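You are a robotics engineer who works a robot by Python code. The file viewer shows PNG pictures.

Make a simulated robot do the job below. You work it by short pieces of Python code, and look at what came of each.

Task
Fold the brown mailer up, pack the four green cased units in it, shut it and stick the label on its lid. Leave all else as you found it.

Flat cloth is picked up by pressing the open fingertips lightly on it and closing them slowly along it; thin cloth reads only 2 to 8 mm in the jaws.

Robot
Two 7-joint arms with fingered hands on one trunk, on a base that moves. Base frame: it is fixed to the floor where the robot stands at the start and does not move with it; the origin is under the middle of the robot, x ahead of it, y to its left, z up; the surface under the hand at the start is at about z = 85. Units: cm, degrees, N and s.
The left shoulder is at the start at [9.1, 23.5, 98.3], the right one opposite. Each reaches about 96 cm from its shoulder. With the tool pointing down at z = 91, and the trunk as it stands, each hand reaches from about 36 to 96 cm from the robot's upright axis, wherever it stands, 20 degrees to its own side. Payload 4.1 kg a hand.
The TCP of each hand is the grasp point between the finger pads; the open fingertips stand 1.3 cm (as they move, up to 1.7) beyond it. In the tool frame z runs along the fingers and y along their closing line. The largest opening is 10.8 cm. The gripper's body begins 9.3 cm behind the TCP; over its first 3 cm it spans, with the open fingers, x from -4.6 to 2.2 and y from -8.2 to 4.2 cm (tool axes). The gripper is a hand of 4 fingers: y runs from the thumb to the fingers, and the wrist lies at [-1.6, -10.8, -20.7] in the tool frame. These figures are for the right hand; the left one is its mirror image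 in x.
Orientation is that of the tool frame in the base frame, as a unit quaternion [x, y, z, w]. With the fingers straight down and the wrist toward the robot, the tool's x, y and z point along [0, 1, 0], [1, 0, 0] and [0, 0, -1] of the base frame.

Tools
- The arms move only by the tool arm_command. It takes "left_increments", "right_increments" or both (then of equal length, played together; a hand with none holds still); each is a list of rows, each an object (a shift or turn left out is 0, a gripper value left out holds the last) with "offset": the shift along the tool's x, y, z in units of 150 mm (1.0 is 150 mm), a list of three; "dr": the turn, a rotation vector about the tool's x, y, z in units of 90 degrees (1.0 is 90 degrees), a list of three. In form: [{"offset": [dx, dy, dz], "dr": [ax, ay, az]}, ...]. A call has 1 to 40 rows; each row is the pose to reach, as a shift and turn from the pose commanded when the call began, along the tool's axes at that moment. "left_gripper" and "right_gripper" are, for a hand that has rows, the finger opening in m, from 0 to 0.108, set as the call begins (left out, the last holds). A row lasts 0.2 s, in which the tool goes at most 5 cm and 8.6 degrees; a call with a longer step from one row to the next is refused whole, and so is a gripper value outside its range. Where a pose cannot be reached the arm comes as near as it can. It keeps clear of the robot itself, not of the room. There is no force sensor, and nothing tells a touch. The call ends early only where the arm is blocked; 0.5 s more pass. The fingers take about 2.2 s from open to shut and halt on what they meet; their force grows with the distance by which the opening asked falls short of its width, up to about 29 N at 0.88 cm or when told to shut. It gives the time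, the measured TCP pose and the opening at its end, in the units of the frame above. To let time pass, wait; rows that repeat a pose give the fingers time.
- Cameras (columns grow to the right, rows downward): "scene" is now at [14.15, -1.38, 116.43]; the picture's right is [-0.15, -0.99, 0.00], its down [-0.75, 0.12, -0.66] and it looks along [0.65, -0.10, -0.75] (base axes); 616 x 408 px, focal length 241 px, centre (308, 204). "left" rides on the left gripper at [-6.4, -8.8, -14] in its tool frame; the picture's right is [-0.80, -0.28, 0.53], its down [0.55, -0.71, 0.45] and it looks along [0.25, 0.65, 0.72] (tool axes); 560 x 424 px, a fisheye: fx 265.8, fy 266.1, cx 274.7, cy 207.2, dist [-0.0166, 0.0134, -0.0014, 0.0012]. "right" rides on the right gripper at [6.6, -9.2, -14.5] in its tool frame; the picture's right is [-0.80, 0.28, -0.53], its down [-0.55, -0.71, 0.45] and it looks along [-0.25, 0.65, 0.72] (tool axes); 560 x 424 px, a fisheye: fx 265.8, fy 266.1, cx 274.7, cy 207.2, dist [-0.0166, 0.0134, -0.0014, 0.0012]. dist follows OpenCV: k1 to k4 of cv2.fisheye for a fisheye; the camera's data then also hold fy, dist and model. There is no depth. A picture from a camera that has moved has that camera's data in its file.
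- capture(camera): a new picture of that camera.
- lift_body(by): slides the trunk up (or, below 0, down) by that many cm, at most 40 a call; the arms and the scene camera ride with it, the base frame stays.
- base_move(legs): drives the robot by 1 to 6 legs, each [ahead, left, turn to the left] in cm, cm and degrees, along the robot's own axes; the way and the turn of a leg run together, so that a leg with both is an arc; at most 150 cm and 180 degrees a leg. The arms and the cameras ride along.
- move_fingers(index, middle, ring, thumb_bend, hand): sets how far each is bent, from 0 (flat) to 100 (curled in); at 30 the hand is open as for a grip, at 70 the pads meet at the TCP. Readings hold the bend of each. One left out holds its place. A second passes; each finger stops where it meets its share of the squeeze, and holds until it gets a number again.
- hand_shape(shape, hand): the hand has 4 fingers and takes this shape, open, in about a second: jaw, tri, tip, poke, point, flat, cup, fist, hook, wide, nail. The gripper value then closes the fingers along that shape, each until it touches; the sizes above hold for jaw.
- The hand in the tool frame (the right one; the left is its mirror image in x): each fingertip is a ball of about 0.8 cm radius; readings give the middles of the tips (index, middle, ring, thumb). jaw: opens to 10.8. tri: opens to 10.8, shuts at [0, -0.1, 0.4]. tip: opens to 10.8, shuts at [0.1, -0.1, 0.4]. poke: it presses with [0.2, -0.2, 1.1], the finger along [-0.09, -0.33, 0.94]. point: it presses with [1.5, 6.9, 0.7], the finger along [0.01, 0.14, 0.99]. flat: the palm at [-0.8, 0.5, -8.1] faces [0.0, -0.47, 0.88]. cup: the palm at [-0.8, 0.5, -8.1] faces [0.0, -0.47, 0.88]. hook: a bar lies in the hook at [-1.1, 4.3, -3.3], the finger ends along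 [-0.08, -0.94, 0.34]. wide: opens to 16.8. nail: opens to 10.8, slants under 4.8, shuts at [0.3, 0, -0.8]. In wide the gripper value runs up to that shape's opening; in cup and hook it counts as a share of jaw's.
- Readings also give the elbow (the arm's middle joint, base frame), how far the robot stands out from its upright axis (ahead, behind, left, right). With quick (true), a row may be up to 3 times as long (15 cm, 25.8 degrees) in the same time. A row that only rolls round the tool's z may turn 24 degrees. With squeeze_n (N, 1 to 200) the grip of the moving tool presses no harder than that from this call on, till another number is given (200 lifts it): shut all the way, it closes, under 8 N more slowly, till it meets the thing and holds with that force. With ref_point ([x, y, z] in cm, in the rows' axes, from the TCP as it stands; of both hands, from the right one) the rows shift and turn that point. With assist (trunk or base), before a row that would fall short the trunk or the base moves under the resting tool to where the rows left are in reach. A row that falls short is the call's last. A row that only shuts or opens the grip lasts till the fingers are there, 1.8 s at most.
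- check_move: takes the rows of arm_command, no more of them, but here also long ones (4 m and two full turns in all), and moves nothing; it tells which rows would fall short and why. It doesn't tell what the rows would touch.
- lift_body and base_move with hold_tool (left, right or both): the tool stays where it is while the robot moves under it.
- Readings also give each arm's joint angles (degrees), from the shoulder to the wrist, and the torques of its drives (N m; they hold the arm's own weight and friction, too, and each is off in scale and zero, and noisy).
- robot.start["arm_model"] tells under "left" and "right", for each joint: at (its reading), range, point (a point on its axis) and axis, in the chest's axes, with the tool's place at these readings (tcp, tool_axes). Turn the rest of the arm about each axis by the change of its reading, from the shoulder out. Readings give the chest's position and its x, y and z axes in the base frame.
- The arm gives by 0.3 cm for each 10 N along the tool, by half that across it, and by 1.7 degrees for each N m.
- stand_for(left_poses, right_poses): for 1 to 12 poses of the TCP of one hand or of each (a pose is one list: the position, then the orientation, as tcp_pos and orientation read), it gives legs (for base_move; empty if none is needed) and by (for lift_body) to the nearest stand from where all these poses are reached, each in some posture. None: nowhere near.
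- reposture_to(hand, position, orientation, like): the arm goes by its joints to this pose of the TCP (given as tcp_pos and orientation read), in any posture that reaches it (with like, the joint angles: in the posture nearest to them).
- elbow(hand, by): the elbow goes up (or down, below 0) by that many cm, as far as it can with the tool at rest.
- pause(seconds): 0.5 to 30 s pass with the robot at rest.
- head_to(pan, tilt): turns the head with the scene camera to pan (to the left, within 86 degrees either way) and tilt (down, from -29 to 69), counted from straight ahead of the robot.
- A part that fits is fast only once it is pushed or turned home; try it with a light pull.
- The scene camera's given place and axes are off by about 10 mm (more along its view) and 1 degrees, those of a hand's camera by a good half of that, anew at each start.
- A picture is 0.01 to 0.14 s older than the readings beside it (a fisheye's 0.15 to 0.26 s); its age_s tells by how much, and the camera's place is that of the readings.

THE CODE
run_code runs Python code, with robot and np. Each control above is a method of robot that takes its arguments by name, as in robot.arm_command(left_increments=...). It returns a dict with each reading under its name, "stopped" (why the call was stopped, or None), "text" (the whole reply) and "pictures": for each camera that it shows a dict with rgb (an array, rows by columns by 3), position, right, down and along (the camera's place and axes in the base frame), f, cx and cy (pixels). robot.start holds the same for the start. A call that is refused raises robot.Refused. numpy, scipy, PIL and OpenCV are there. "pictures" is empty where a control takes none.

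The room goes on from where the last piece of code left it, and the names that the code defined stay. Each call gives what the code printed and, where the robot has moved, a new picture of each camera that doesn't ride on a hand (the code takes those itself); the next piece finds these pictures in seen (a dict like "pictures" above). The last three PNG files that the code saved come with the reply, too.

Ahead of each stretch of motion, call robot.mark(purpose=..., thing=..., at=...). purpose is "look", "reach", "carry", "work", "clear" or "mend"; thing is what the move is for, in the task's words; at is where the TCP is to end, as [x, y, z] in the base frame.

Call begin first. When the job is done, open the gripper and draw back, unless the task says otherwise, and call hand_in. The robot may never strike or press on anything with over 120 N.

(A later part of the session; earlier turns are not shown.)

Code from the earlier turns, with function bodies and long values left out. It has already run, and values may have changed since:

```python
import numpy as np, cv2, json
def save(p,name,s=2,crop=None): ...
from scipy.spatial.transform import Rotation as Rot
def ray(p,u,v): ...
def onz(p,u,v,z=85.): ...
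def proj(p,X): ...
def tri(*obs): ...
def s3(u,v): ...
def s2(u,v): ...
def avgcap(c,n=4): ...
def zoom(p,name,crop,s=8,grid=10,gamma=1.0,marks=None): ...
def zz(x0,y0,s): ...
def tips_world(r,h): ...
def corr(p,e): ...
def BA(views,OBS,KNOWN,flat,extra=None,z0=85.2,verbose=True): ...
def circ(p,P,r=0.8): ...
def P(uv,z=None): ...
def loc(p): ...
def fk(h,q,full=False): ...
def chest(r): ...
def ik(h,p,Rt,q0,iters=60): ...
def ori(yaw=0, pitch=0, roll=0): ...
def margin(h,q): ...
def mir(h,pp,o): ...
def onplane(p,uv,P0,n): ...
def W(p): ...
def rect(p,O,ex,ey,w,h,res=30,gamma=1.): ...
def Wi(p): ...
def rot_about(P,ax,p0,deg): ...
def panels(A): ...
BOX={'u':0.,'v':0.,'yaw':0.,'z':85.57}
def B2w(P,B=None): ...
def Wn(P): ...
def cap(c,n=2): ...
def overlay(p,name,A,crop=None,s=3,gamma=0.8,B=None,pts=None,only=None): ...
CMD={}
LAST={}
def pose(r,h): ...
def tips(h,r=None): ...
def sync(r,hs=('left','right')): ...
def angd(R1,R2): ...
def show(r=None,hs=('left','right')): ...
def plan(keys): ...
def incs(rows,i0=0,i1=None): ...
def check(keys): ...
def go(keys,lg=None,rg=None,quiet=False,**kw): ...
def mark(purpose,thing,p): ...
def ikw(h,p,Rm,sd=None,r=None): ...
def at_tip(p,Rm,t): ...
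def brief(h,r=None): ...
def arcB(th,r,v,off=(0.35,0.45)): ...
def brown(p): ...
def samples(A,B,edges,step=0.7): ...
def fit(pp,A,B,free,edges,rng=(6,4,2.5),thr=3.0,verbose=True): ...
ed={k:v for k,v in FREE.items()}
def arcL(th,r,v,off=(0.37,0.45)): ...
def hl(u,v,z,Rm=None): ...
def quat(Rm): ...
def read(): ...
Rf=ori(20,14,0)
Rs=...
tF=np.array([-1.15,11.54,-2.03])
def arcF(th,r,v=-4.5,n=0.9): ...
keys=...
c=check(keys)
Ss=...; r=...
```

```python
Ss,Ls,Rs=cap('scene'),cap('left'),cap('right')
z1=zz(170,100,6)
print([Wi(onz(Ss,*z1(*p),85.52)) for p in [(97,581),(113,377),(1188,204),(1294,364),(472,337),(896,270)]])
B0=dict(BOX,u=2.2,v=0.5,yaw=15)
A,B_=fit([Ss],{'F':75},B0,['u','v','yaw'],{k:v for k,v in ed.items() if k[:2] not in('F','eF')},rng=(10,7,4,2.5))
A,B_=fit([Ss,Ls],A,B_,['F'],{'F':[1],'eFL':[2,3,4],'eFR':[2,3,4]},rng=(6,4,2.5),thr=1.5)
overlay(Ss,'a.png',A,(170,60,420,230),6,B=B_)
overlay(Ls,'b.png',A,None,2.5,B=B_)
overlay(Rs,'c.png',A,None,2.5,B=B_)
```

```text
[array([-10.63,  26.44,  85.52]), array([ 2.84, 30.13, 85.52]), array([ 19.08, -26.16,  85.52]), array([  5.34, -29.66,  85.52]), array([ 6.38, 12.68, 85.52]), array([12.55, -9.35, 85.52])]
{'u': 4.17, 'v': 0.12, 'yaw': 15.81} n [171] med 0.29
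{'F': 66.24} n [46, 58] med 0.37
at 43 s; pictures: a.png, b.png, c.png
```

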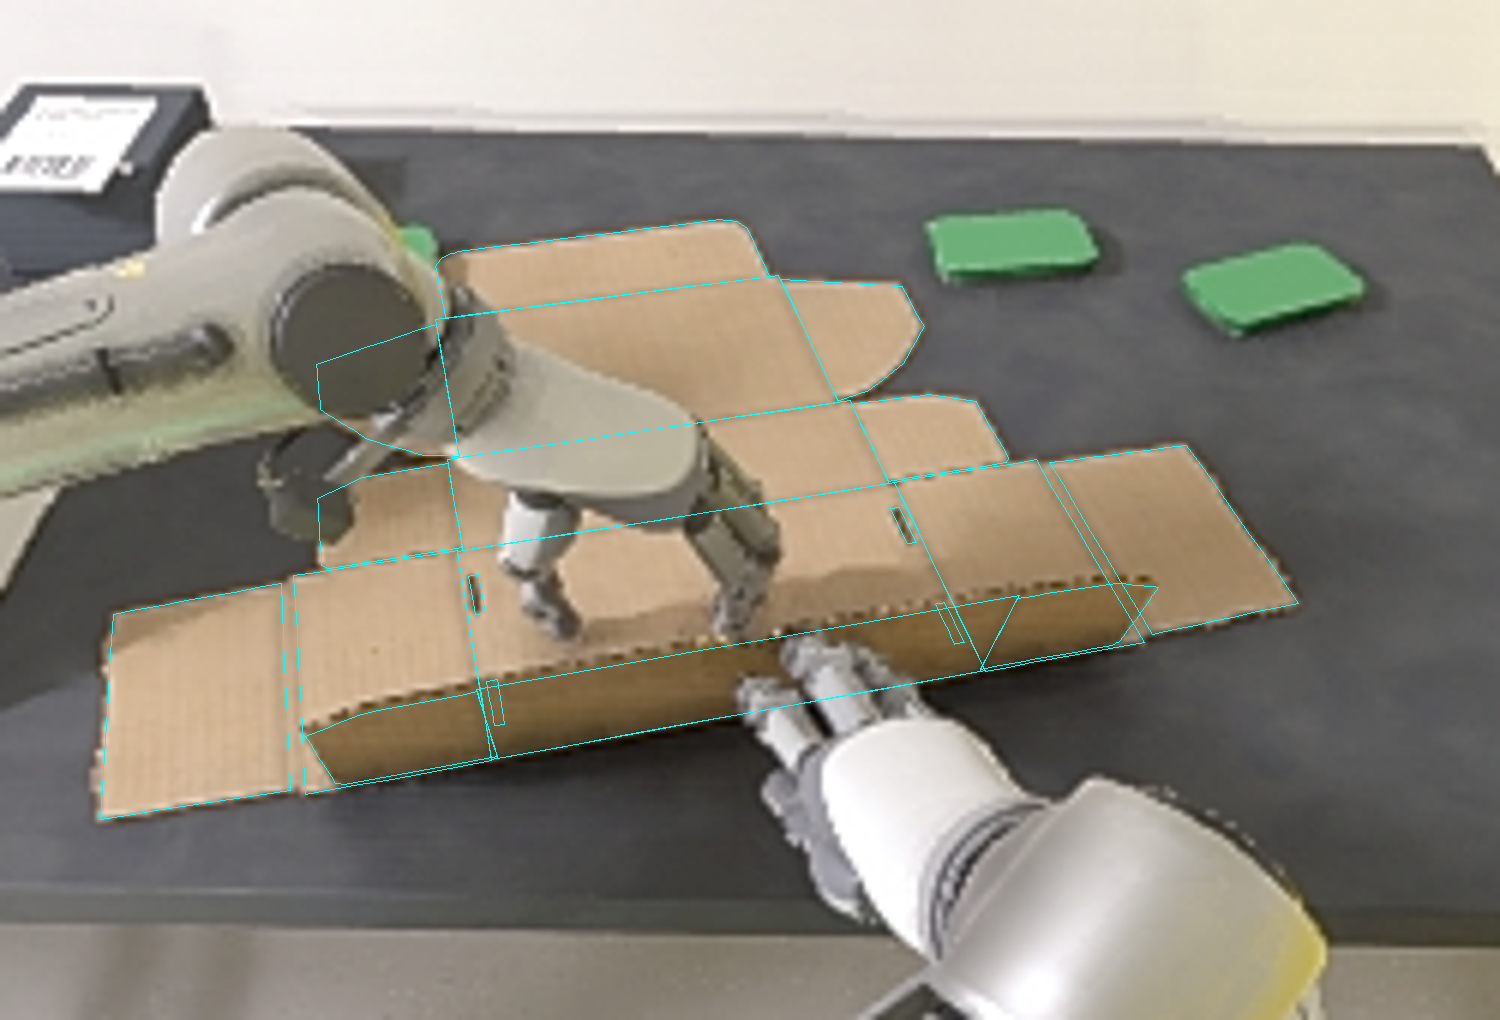

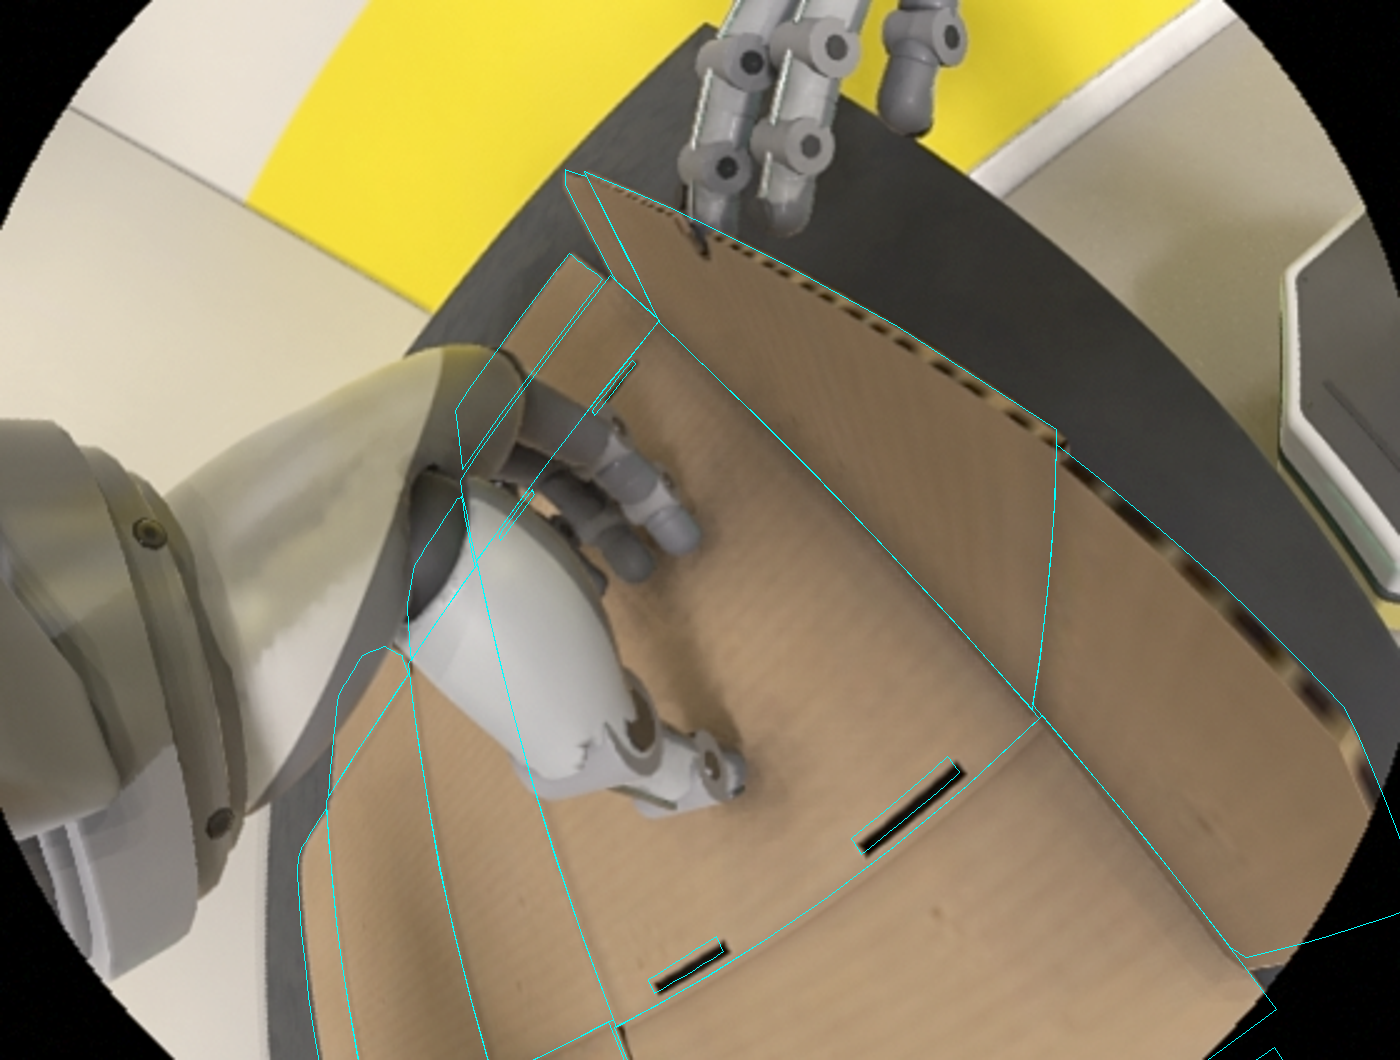

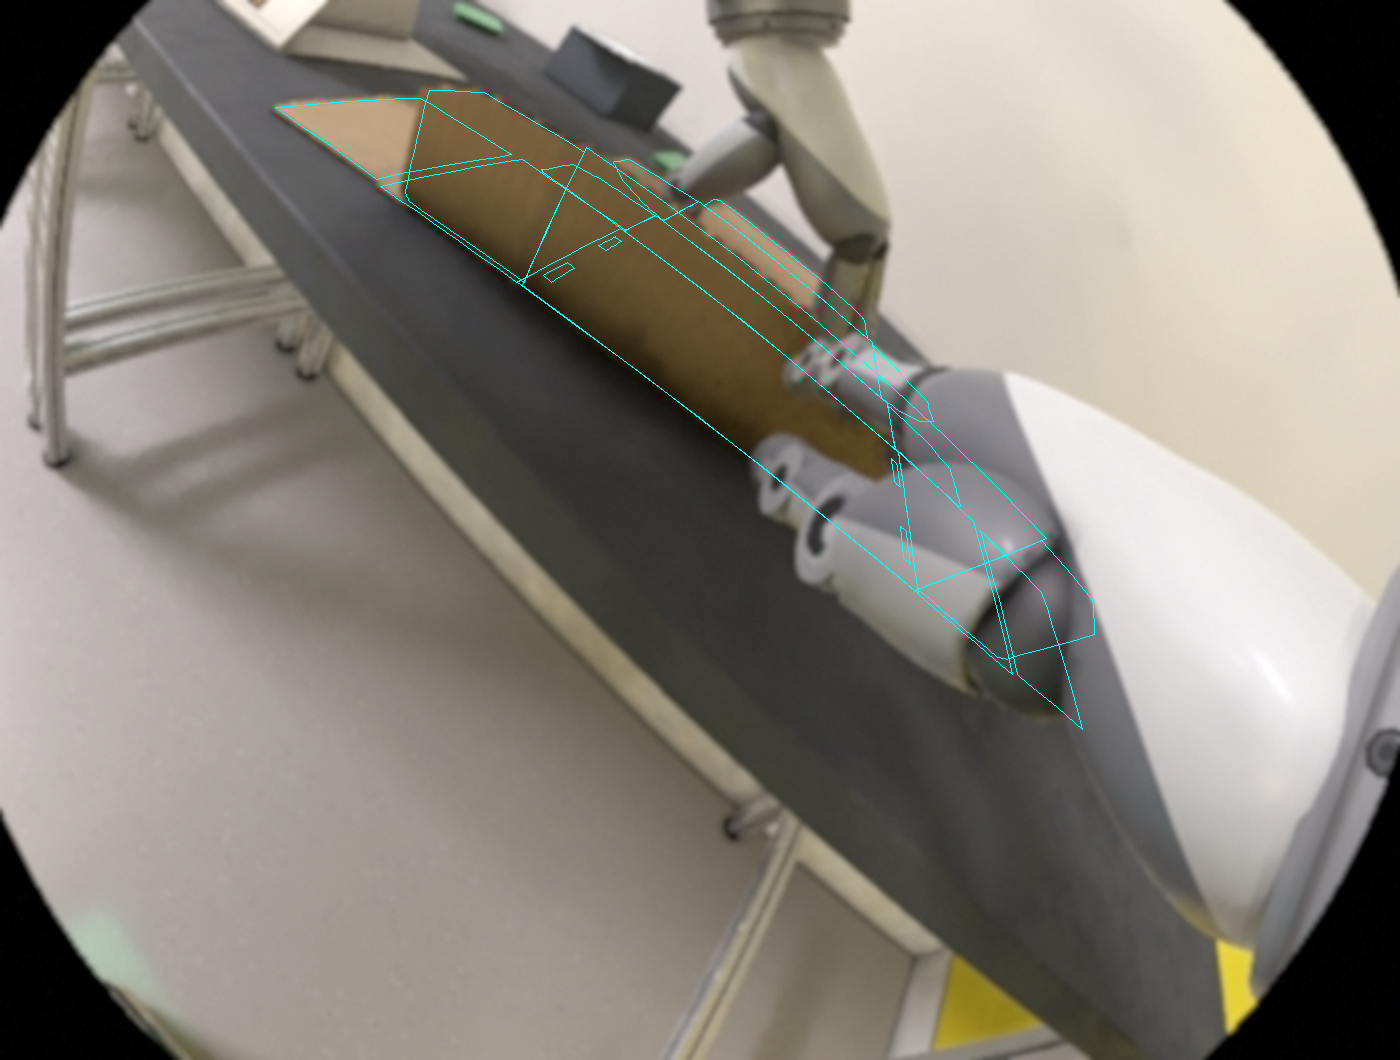

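```python
BOX.update(B_)
def Bw(p,B=None): return B2w(p,B)
def Bi(p,B=None):
    B=B or BOX;return Rot.from_euler('z',-B['yaw'],degrees=True).apply(np.array(p,float)-[B['u'],B['v'],B['z']])
def arcF(th,r,v,n=0.9):
    t=np.radians(th);return Bw([-7.8-r*np.cos(t)-n*np.sin(t),v,-0.15+r*np.sin(t)-n*np.cos(t)])
print(Bi(tips('right')),Bi(tips('left')))
Rf=ori(22,14,0)
mark('mend','brown mailer: front wall',at_tip(arcF(30,6.6,-1.5),Rf,tF)[0])
r=go([{'R':at_tip(arcF(th,rr_,v),Rf,tF)} for th,rr_,v in [(55,7.0,-1.8),(42,6.8,-1.8),(30,6.6,-1.8)]],quiet=True);brief('right');brief('left')
Ss,Ls,Rs=cap('scene'),cap('left'),cap('right')
overlay(Ss,'a.png',{'F':35},(170,60,420,230),6)
overlay(Ls,'b.png',{'F':35},None,2.5)
```

```text
[[-12.66   0.64   5.97]
 [-11.37  -1.81   6.35]
 [-12.11  -4.12   6.07]
 [-17.74   0.3    5.14]] [[-3.21  0.04  0.88]
 [-1.43 -0.39  1.19]
 [ 0.19 -0.71  1.97]
 [-0.58  7.56  0.93]]
right err [-0.04 -0.01 -0.03] ang 0.30 idx [-10.89  -3.59  88.23] th [-15.62  -5.47  87.36] ft [1.35, 10.42, -2.6] [1.36, 5.28, -3.01] tq [11.14, -1.18, 4.36, 6.04, -1.23, 0.8, -0.08]
left err [-0.07  0.17  0.5 ] ang 0.33 idx [ 1.09 -0.86 86.06] th [ 1.61  7.07 86.26] ft [-0.8, 3.97, 0.53] [0.47, -3.88, 0.31] tq [20.53, 7.79, 7.66, 1.44, -0.49, 0.3, -0.01]
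at 44 s; pictures: scene, a.png, b.png
```

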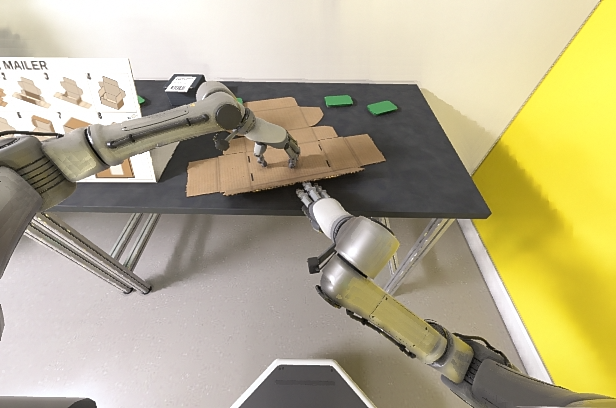

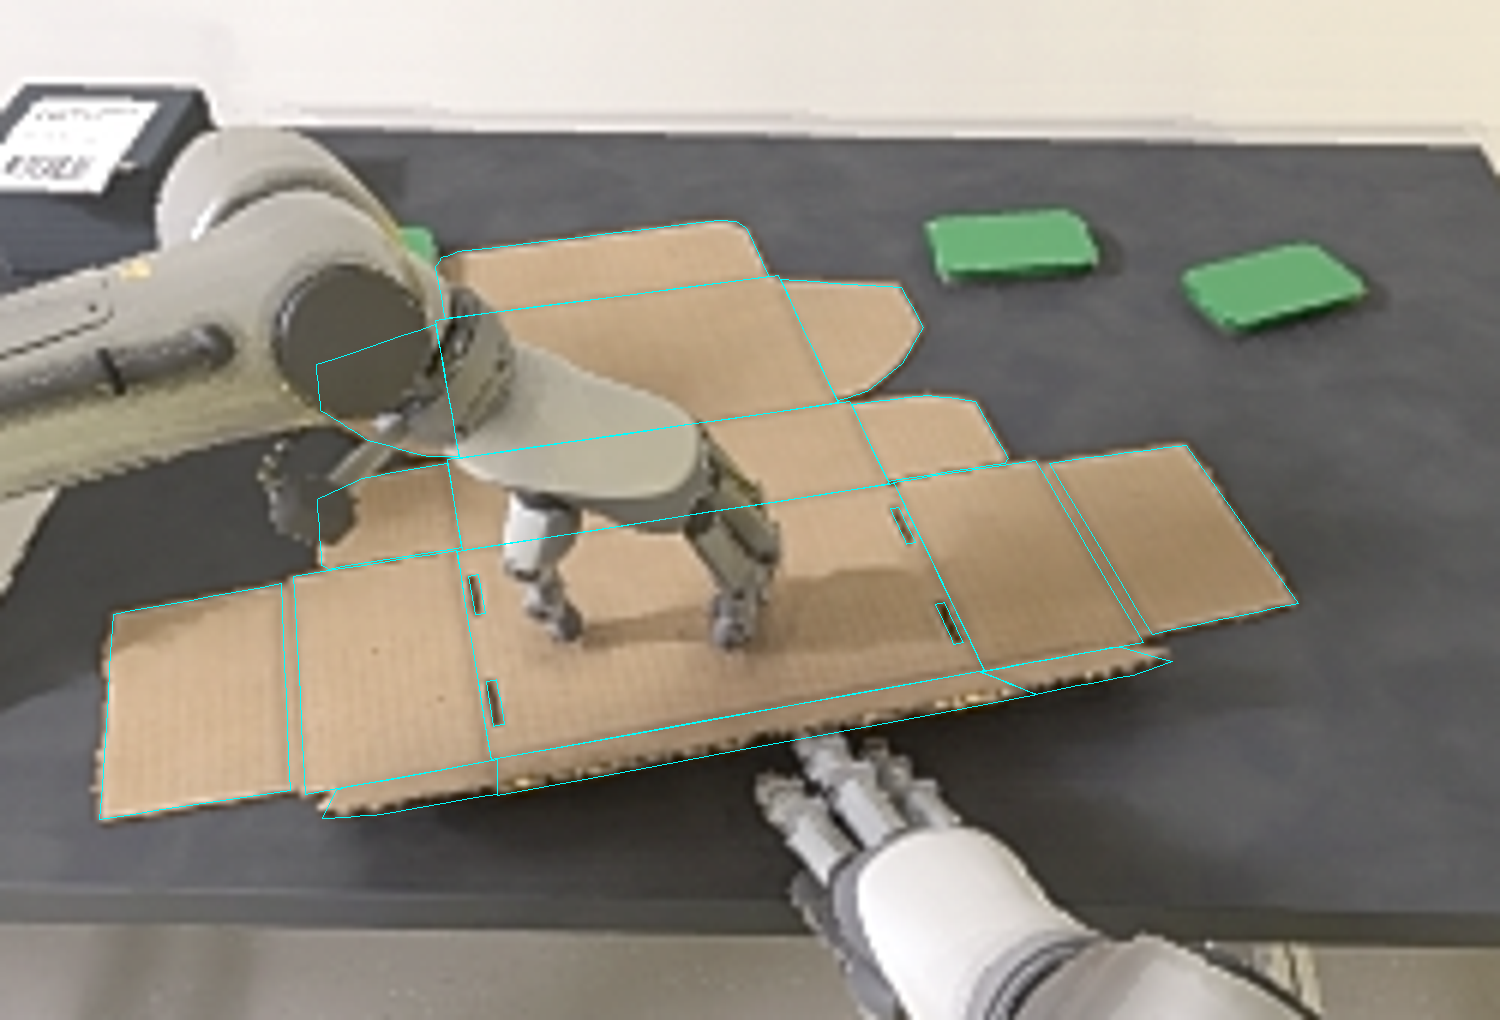

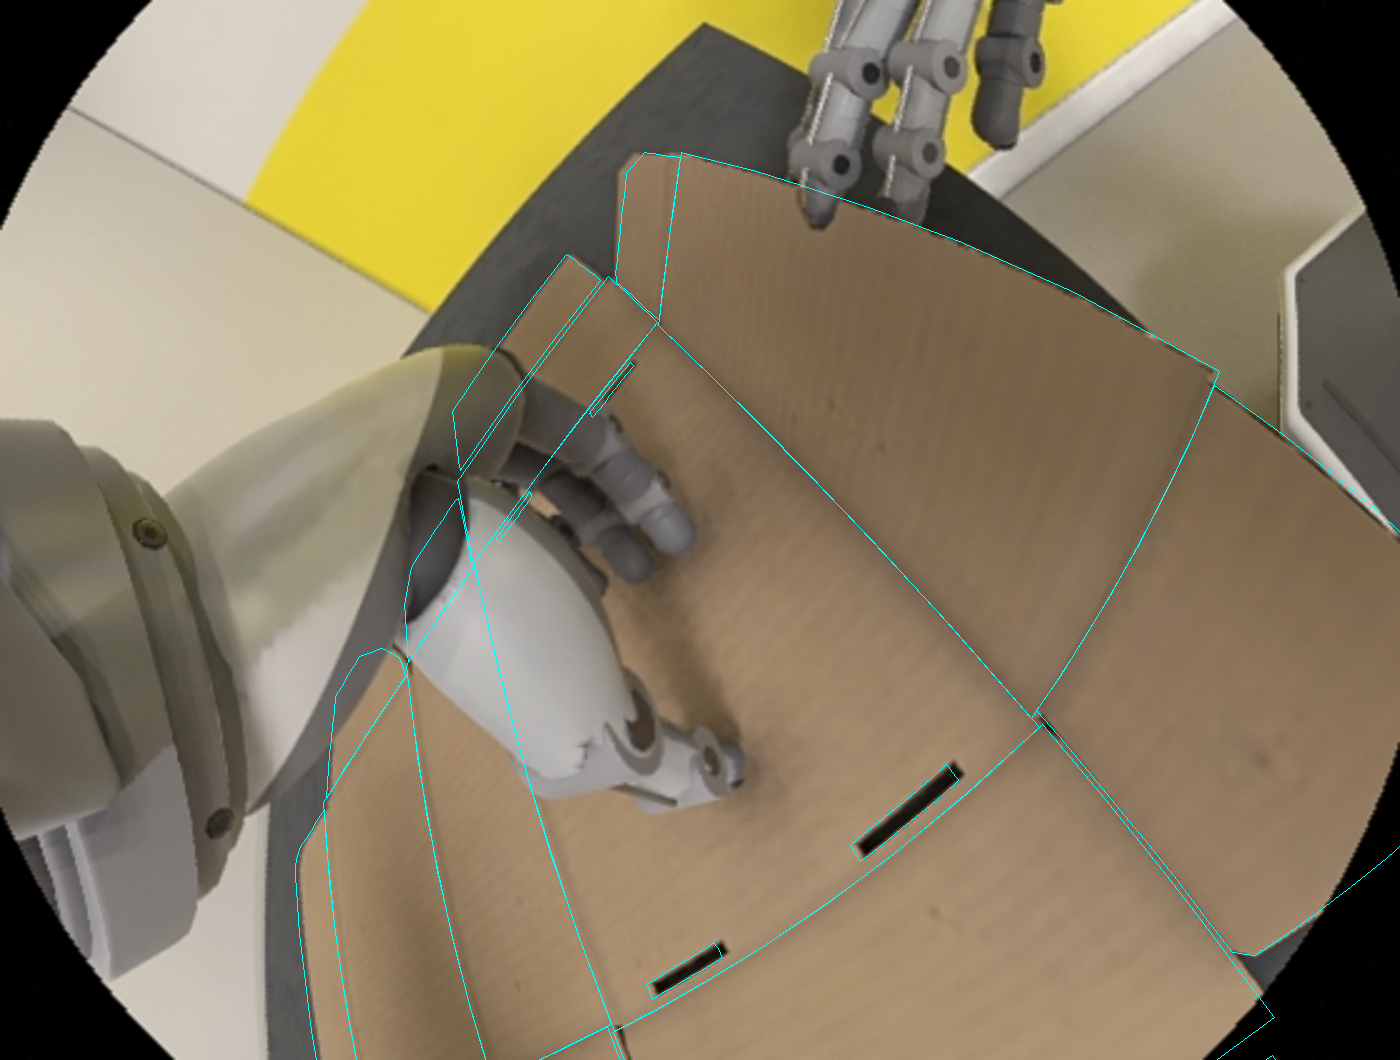

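```python
RLh=ori(-90+BOX['yaw'],0,0)
ph=Bw([1.0,-1.5,0])
mark('mend','brown mailer: floor panel',[ph[0],ph[1],86])
p0=CMD['left'][0]
r=go([{'L':(p0+[0.3,-0.5,1.6],None)},{'L':hl(ph[0],ph[1],87.2),'s':2.5},{'L':hl(ph[0],ph[1],85.25),'s':0.7}],quiet=True);brief('left')
mark('work','brown mailer: front wall',at_tip(arcF(125,6.5,-1.8),Rf,tF)[0])
r=go([{'R':at_tip(arcF(th,6.6,-1.8),Rf,tF)} for th in [42,54,66,78,90]],quiet=True);brief('right');brief('left')
Ss,Ls=cap('scene',1),cap('left',1)
edS={k:v for k,v in ed.items() if k[:2] not in('F','eF')}
A,B_=fit([Ss],{'F':90},BOX,['u','v','yaw'],edS,rng=(8,5,2.5))
overlay(Ss,'a.png',{'F':90},(170,60,420,230),6,B=B_)
overlay(Ls,'b.png',{'F':90},None,2.5,B=B_)
```

```text
left err [-0.1  -0.12  0.99] ang 0.26 idx [ 5.74 -5.05 86.19] th [ 4.74  2.87 86.27] ft [-0.77, 3.82, 0.44] [0.42, -4.07, 0.33] tq [19.87, 5.26, 6.07, 1.18, -0.31, 0.1, -0.15]
right err [-0.13  0.05  0.03] ang 0.16 idx [-5.9  -2.09 92.33] th [-10.63  -3.98  91.49] ft [1.35, 10.42, -2.6] [1.36, 5.28, -3.01] tq [14.29, -2.16, 4.88, 5.75, -1.47, 1.27, -0.02]
left err [-0.05 -0.11  0.98] ang 0.32 idx [ 5.68 -5.32 86.25] th [ 4.77  2.81 86.33] ft [-0.96, 4.06, 0.37] [0.38, -4.01, 0.26] tq [19.74, 6.06, 5.95, 2.39, -0.09, 0.07, 0.0]
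{'u': 4.23, 'v': 0.19, 'yaw': 15.85} n [182] med 0.26
at 48 s; pictures: scene, a.png, b.png
```

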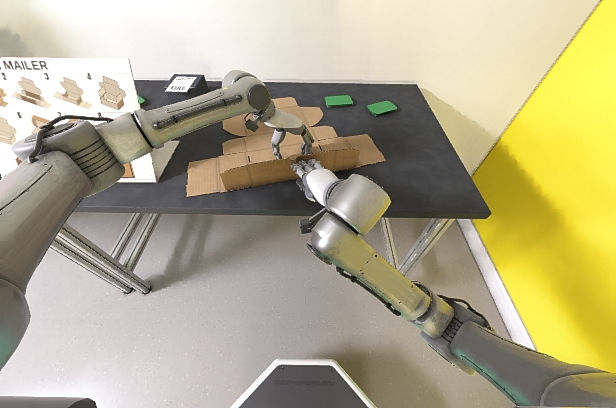

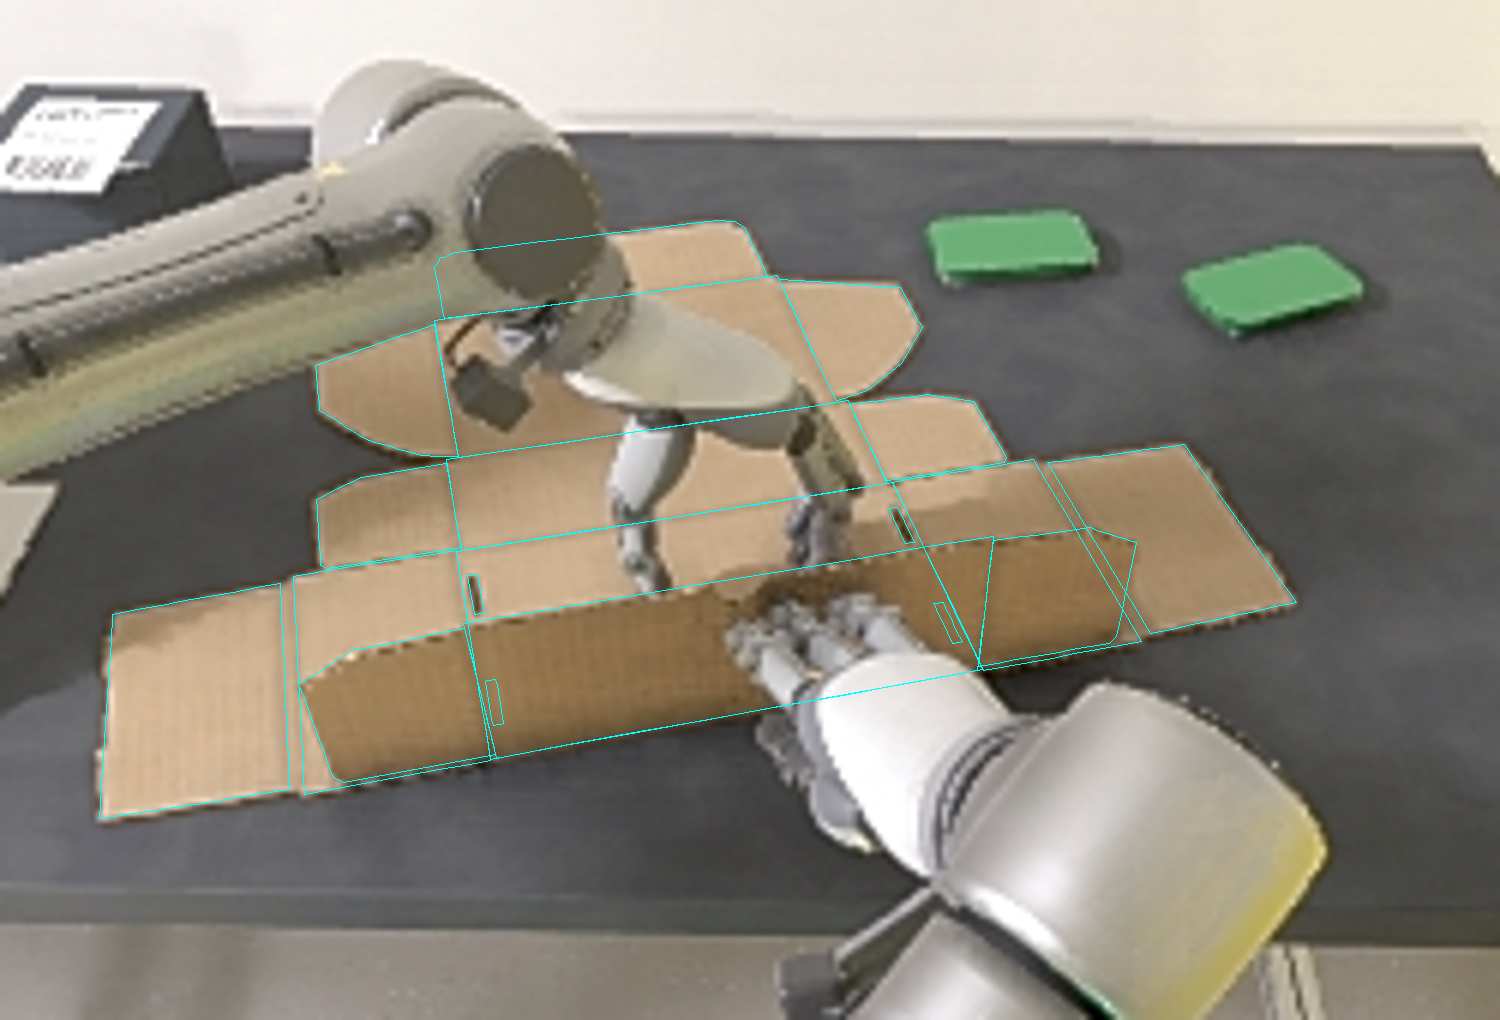

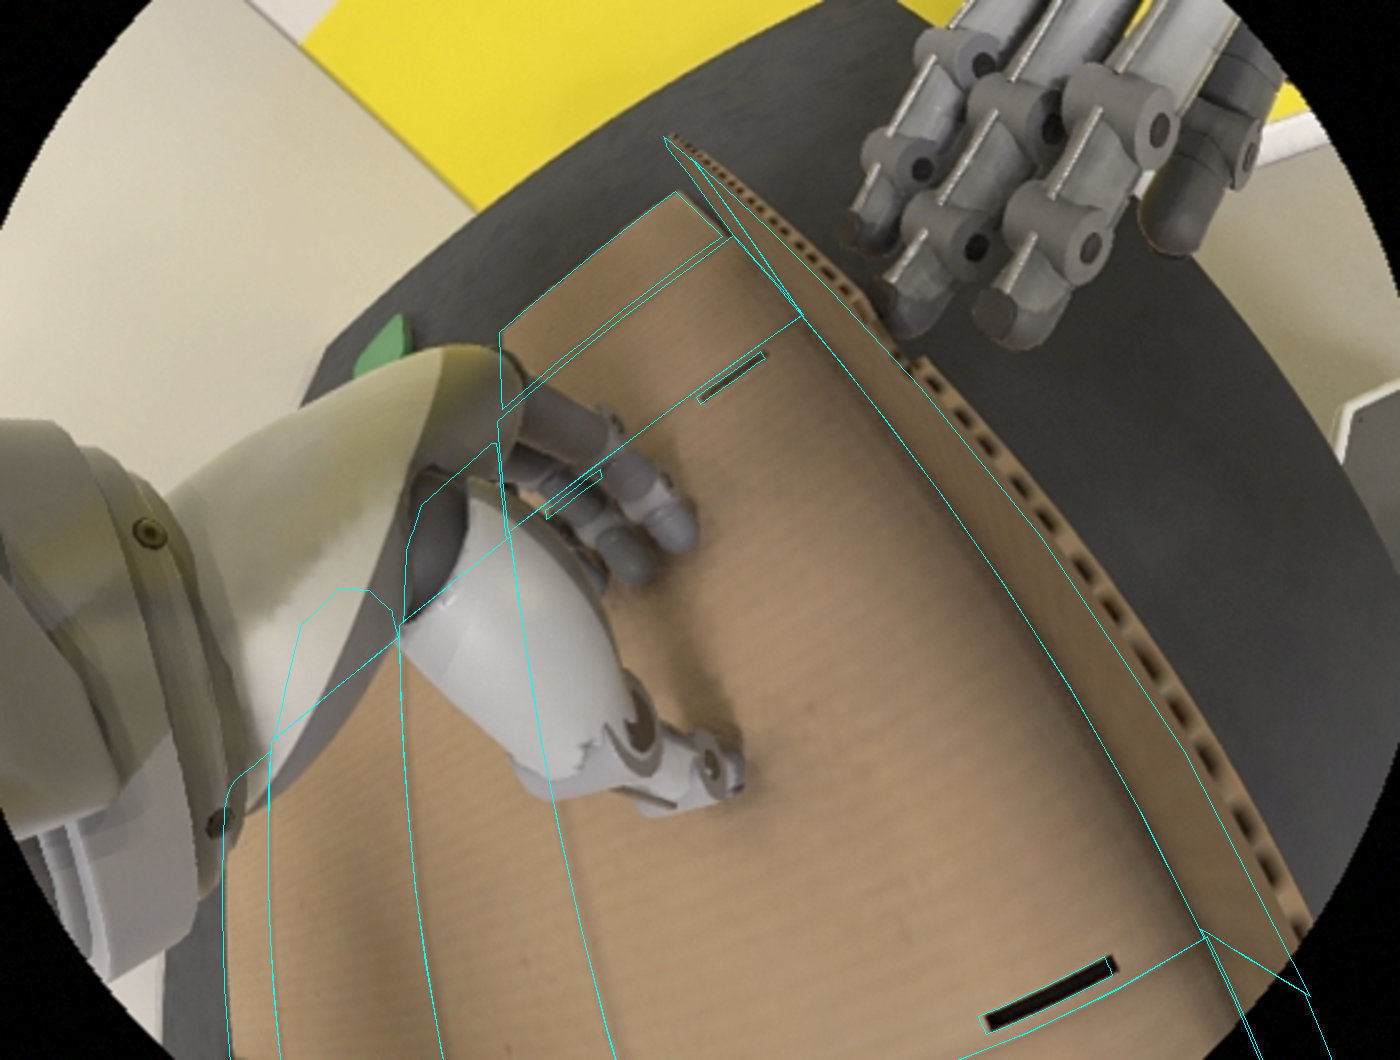

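```python
BOX.update(B_)
r=go([{'R':at_tip(arcF(th,6.2,-2.0),Rf,tF)} for th in [100,110,119,126]]+[{'n':1}],quiet=True);brief('right');brief('left');print(r['right_fingertips'])
Ss,Ls=cap('scene',1),cap('left',1)
overlay(Ls,'a.png',{'F':125},None,2)
A,B_=fit([Ss],{'F':120},BOX,['u','v','yaw'],edS,rng=(8,5,2.5))
mark('clear','brown mailer: front wall',at_tip(Bw([-13,-3,7]),Rf,tF)[0])
r=go([{'R':at_tip(arcF(th,6.4,-2.0),Rf,tF)} for th in [112,95]]+[{'R':at_tip(Bw([-12,-2.5,6.8]),Rf,tF)}],quiet=True);brief('right')
Ss,Ls=cap('scene'),cap('left')
overlay(Ss,'b.png',{'F':90},(170,60,420,230),6,B=B_)
overlay(Ls,'c.png',{'F':90},None,2,B=B_)
```

```text
right err [-0.37  0.15  0.09] ang 0.60 idx [-2.38 -1.11 91.41] th [-7.1  -2.97 90.52] ft [1.35, 10.42, -2.6] [1.36, 5.28, -3.01] tq [14.52, -0.74, 5.25, 5.37, -1.34, 1.01, -0.02]
left err [0.01 0.05 0.94] ang 0.50 idx [ 5.78 -4.97 86.17] th [ 4.82  2.96 86.29] ft [-0.87, 3.88, 0.42] [0.38, -4.01, 0.26] tq [20.16, 4.67, 6.17, 1.25, -0.2, 0.05, -0.11]
[[1.35, 10.42, -2.6], [-1.25, 11.79, -2.87], [-3.59, 10.52, -2.61], [1.36, 5.28, -3.01]]
{'u': 4.22, 'v': 0.2, 'yaw': 15.88} n [183] med 0.29
right err [0.01 0.08 0.09] ang 0.60 idx [-8.71 -3.6  92.82] th [-13.44  -5.47  91.93] ft [1.35, 10.42, -2.6] [1.36, 5.28, -3.01] tq [12.02, -1.41, 4.4, 4.73, -0.93, 0.5, -0.09]
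at 51 s; pictures: scene, a.png, b.png, c.png
```

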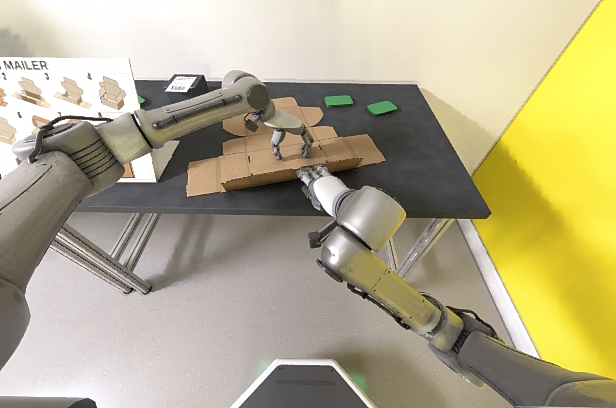

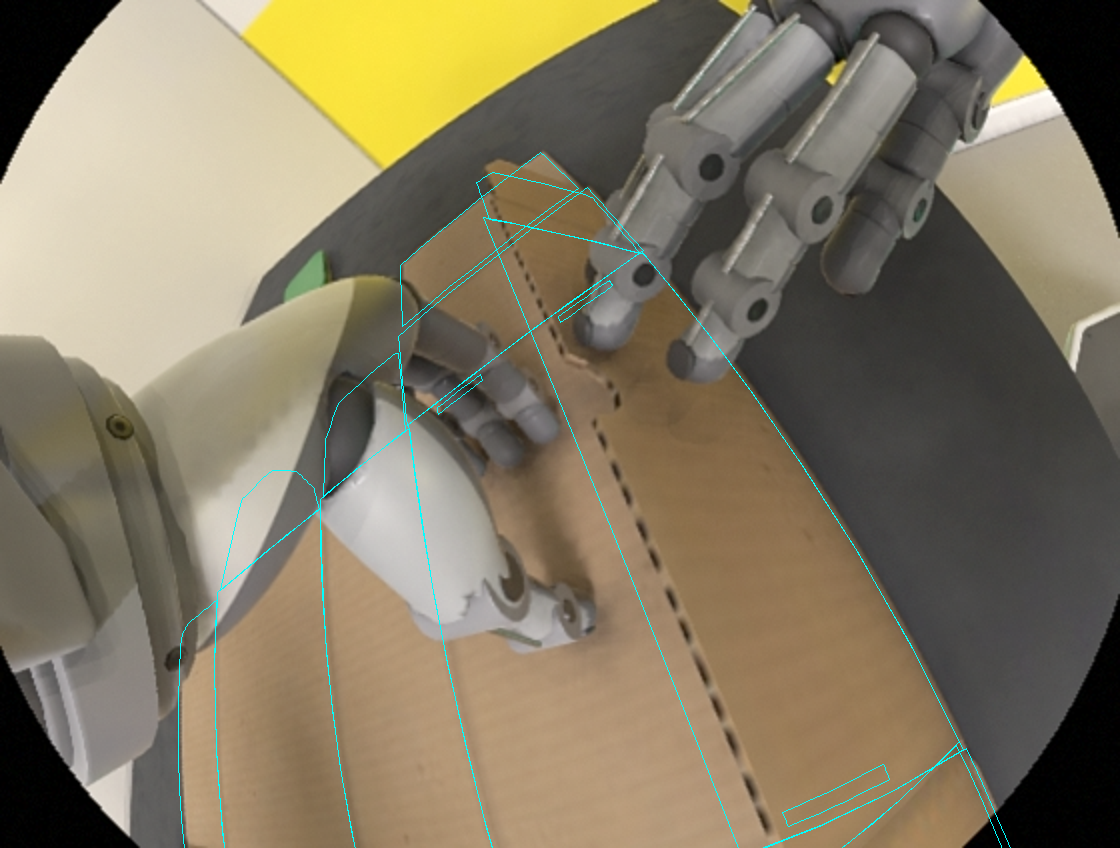

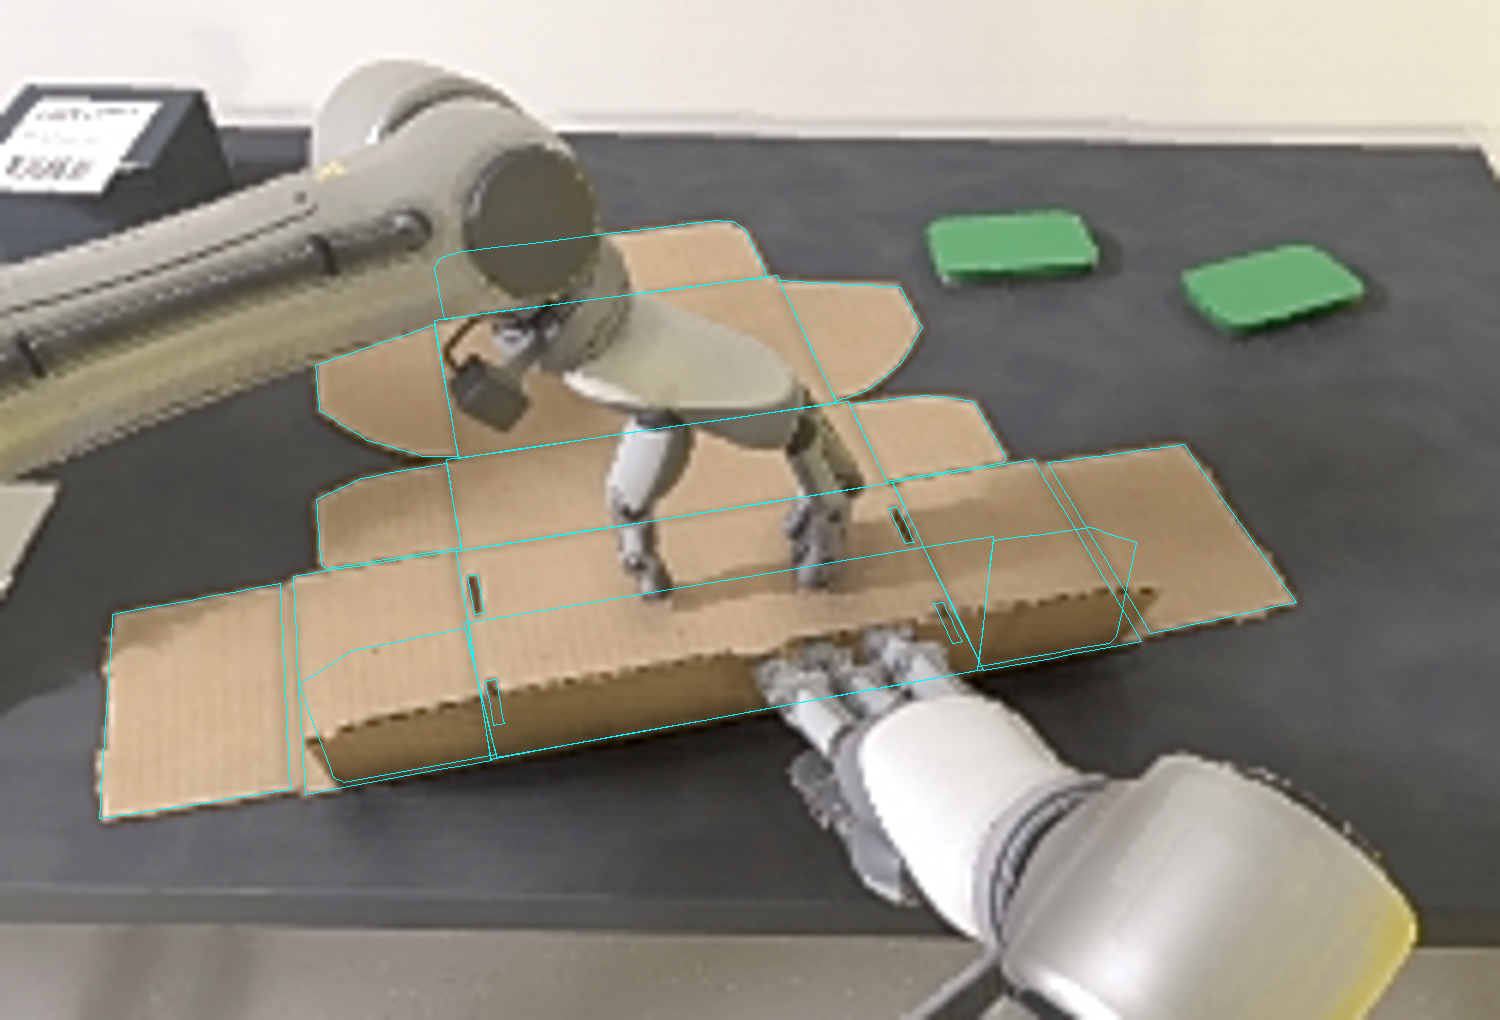

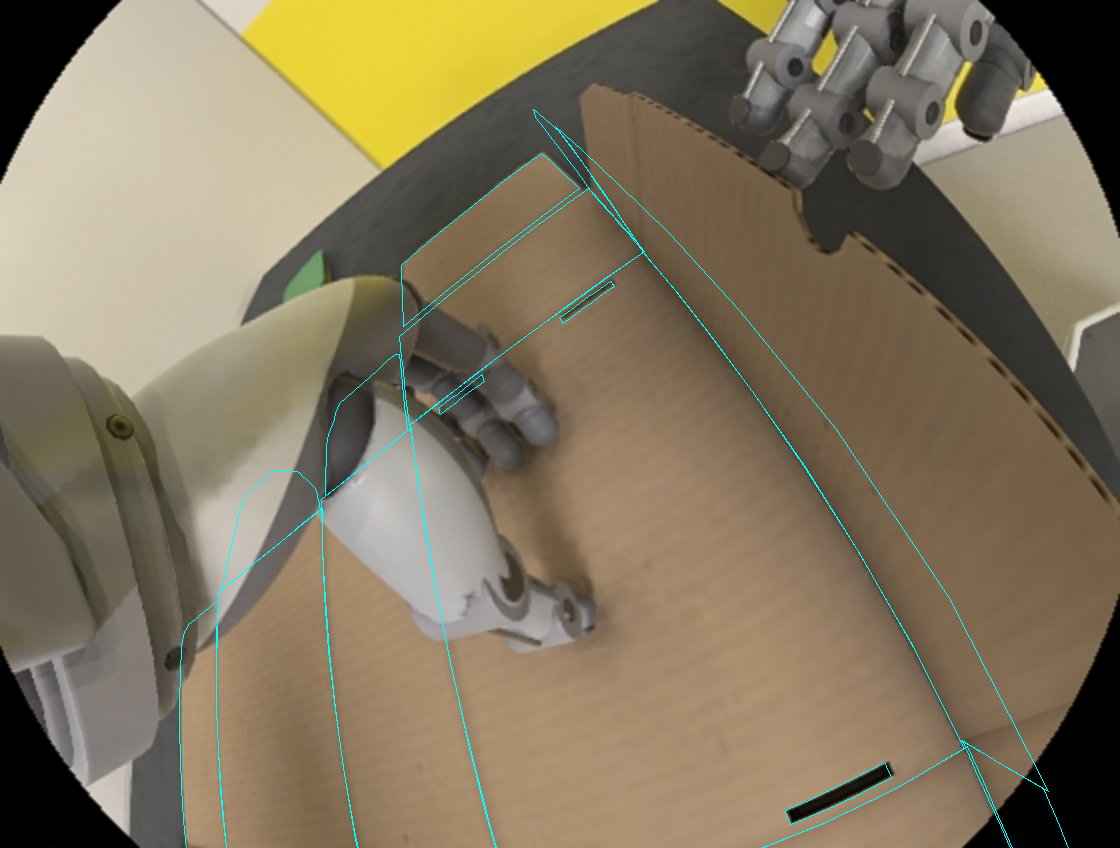

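```python
print(LAST['r']['right_fingertips'])
edF={'F':[1],'eFL':[2,3,4],'eFR':[2,3,4]}
fit([Ls],{'F':65},BOX,['F'],edF,rng=(6,4,2.5),thr=1.5)
r=go([{'R':at_tip(Bw([-15.5,-4,6.3]),Rf,tF),'s':2},{'n':2}],quiet=True);brief('right')
Ss,Ls=cap('scene'),cap('left')
A,_=fit([Ls],{'F':60},BOX,['F'],edF,rng=(8,4,2.5),thr=1.5)
overlay(Ss,'b.png',A,(170,60,420,230),6)
overlay(Ls,'c.png',A,None,2)
```

```text
[[1.35, 10.42, -2.6], [-1.25, 11.26, -1.9], [-3.59, 10.52, -2.61], [1.36, 5.28, -3.01]]
{'F': 63.13} n [47] med 0.23
right err [-0.12 -0.06  0.15] ang 0.29 idx [-11.78  -6.13  92.33] th [-16.5   -8.    91.47] ft [1.35, 10.42, -2.6] [1.36, 5.28, -3.01] tq [10.95, -0.8, 4.0, 5.31, -1.03, 0.76, -0.06]
{'F': 56.77} n [46] med 0.26
at 52 s; pictures: scene, b.png, c.png
```

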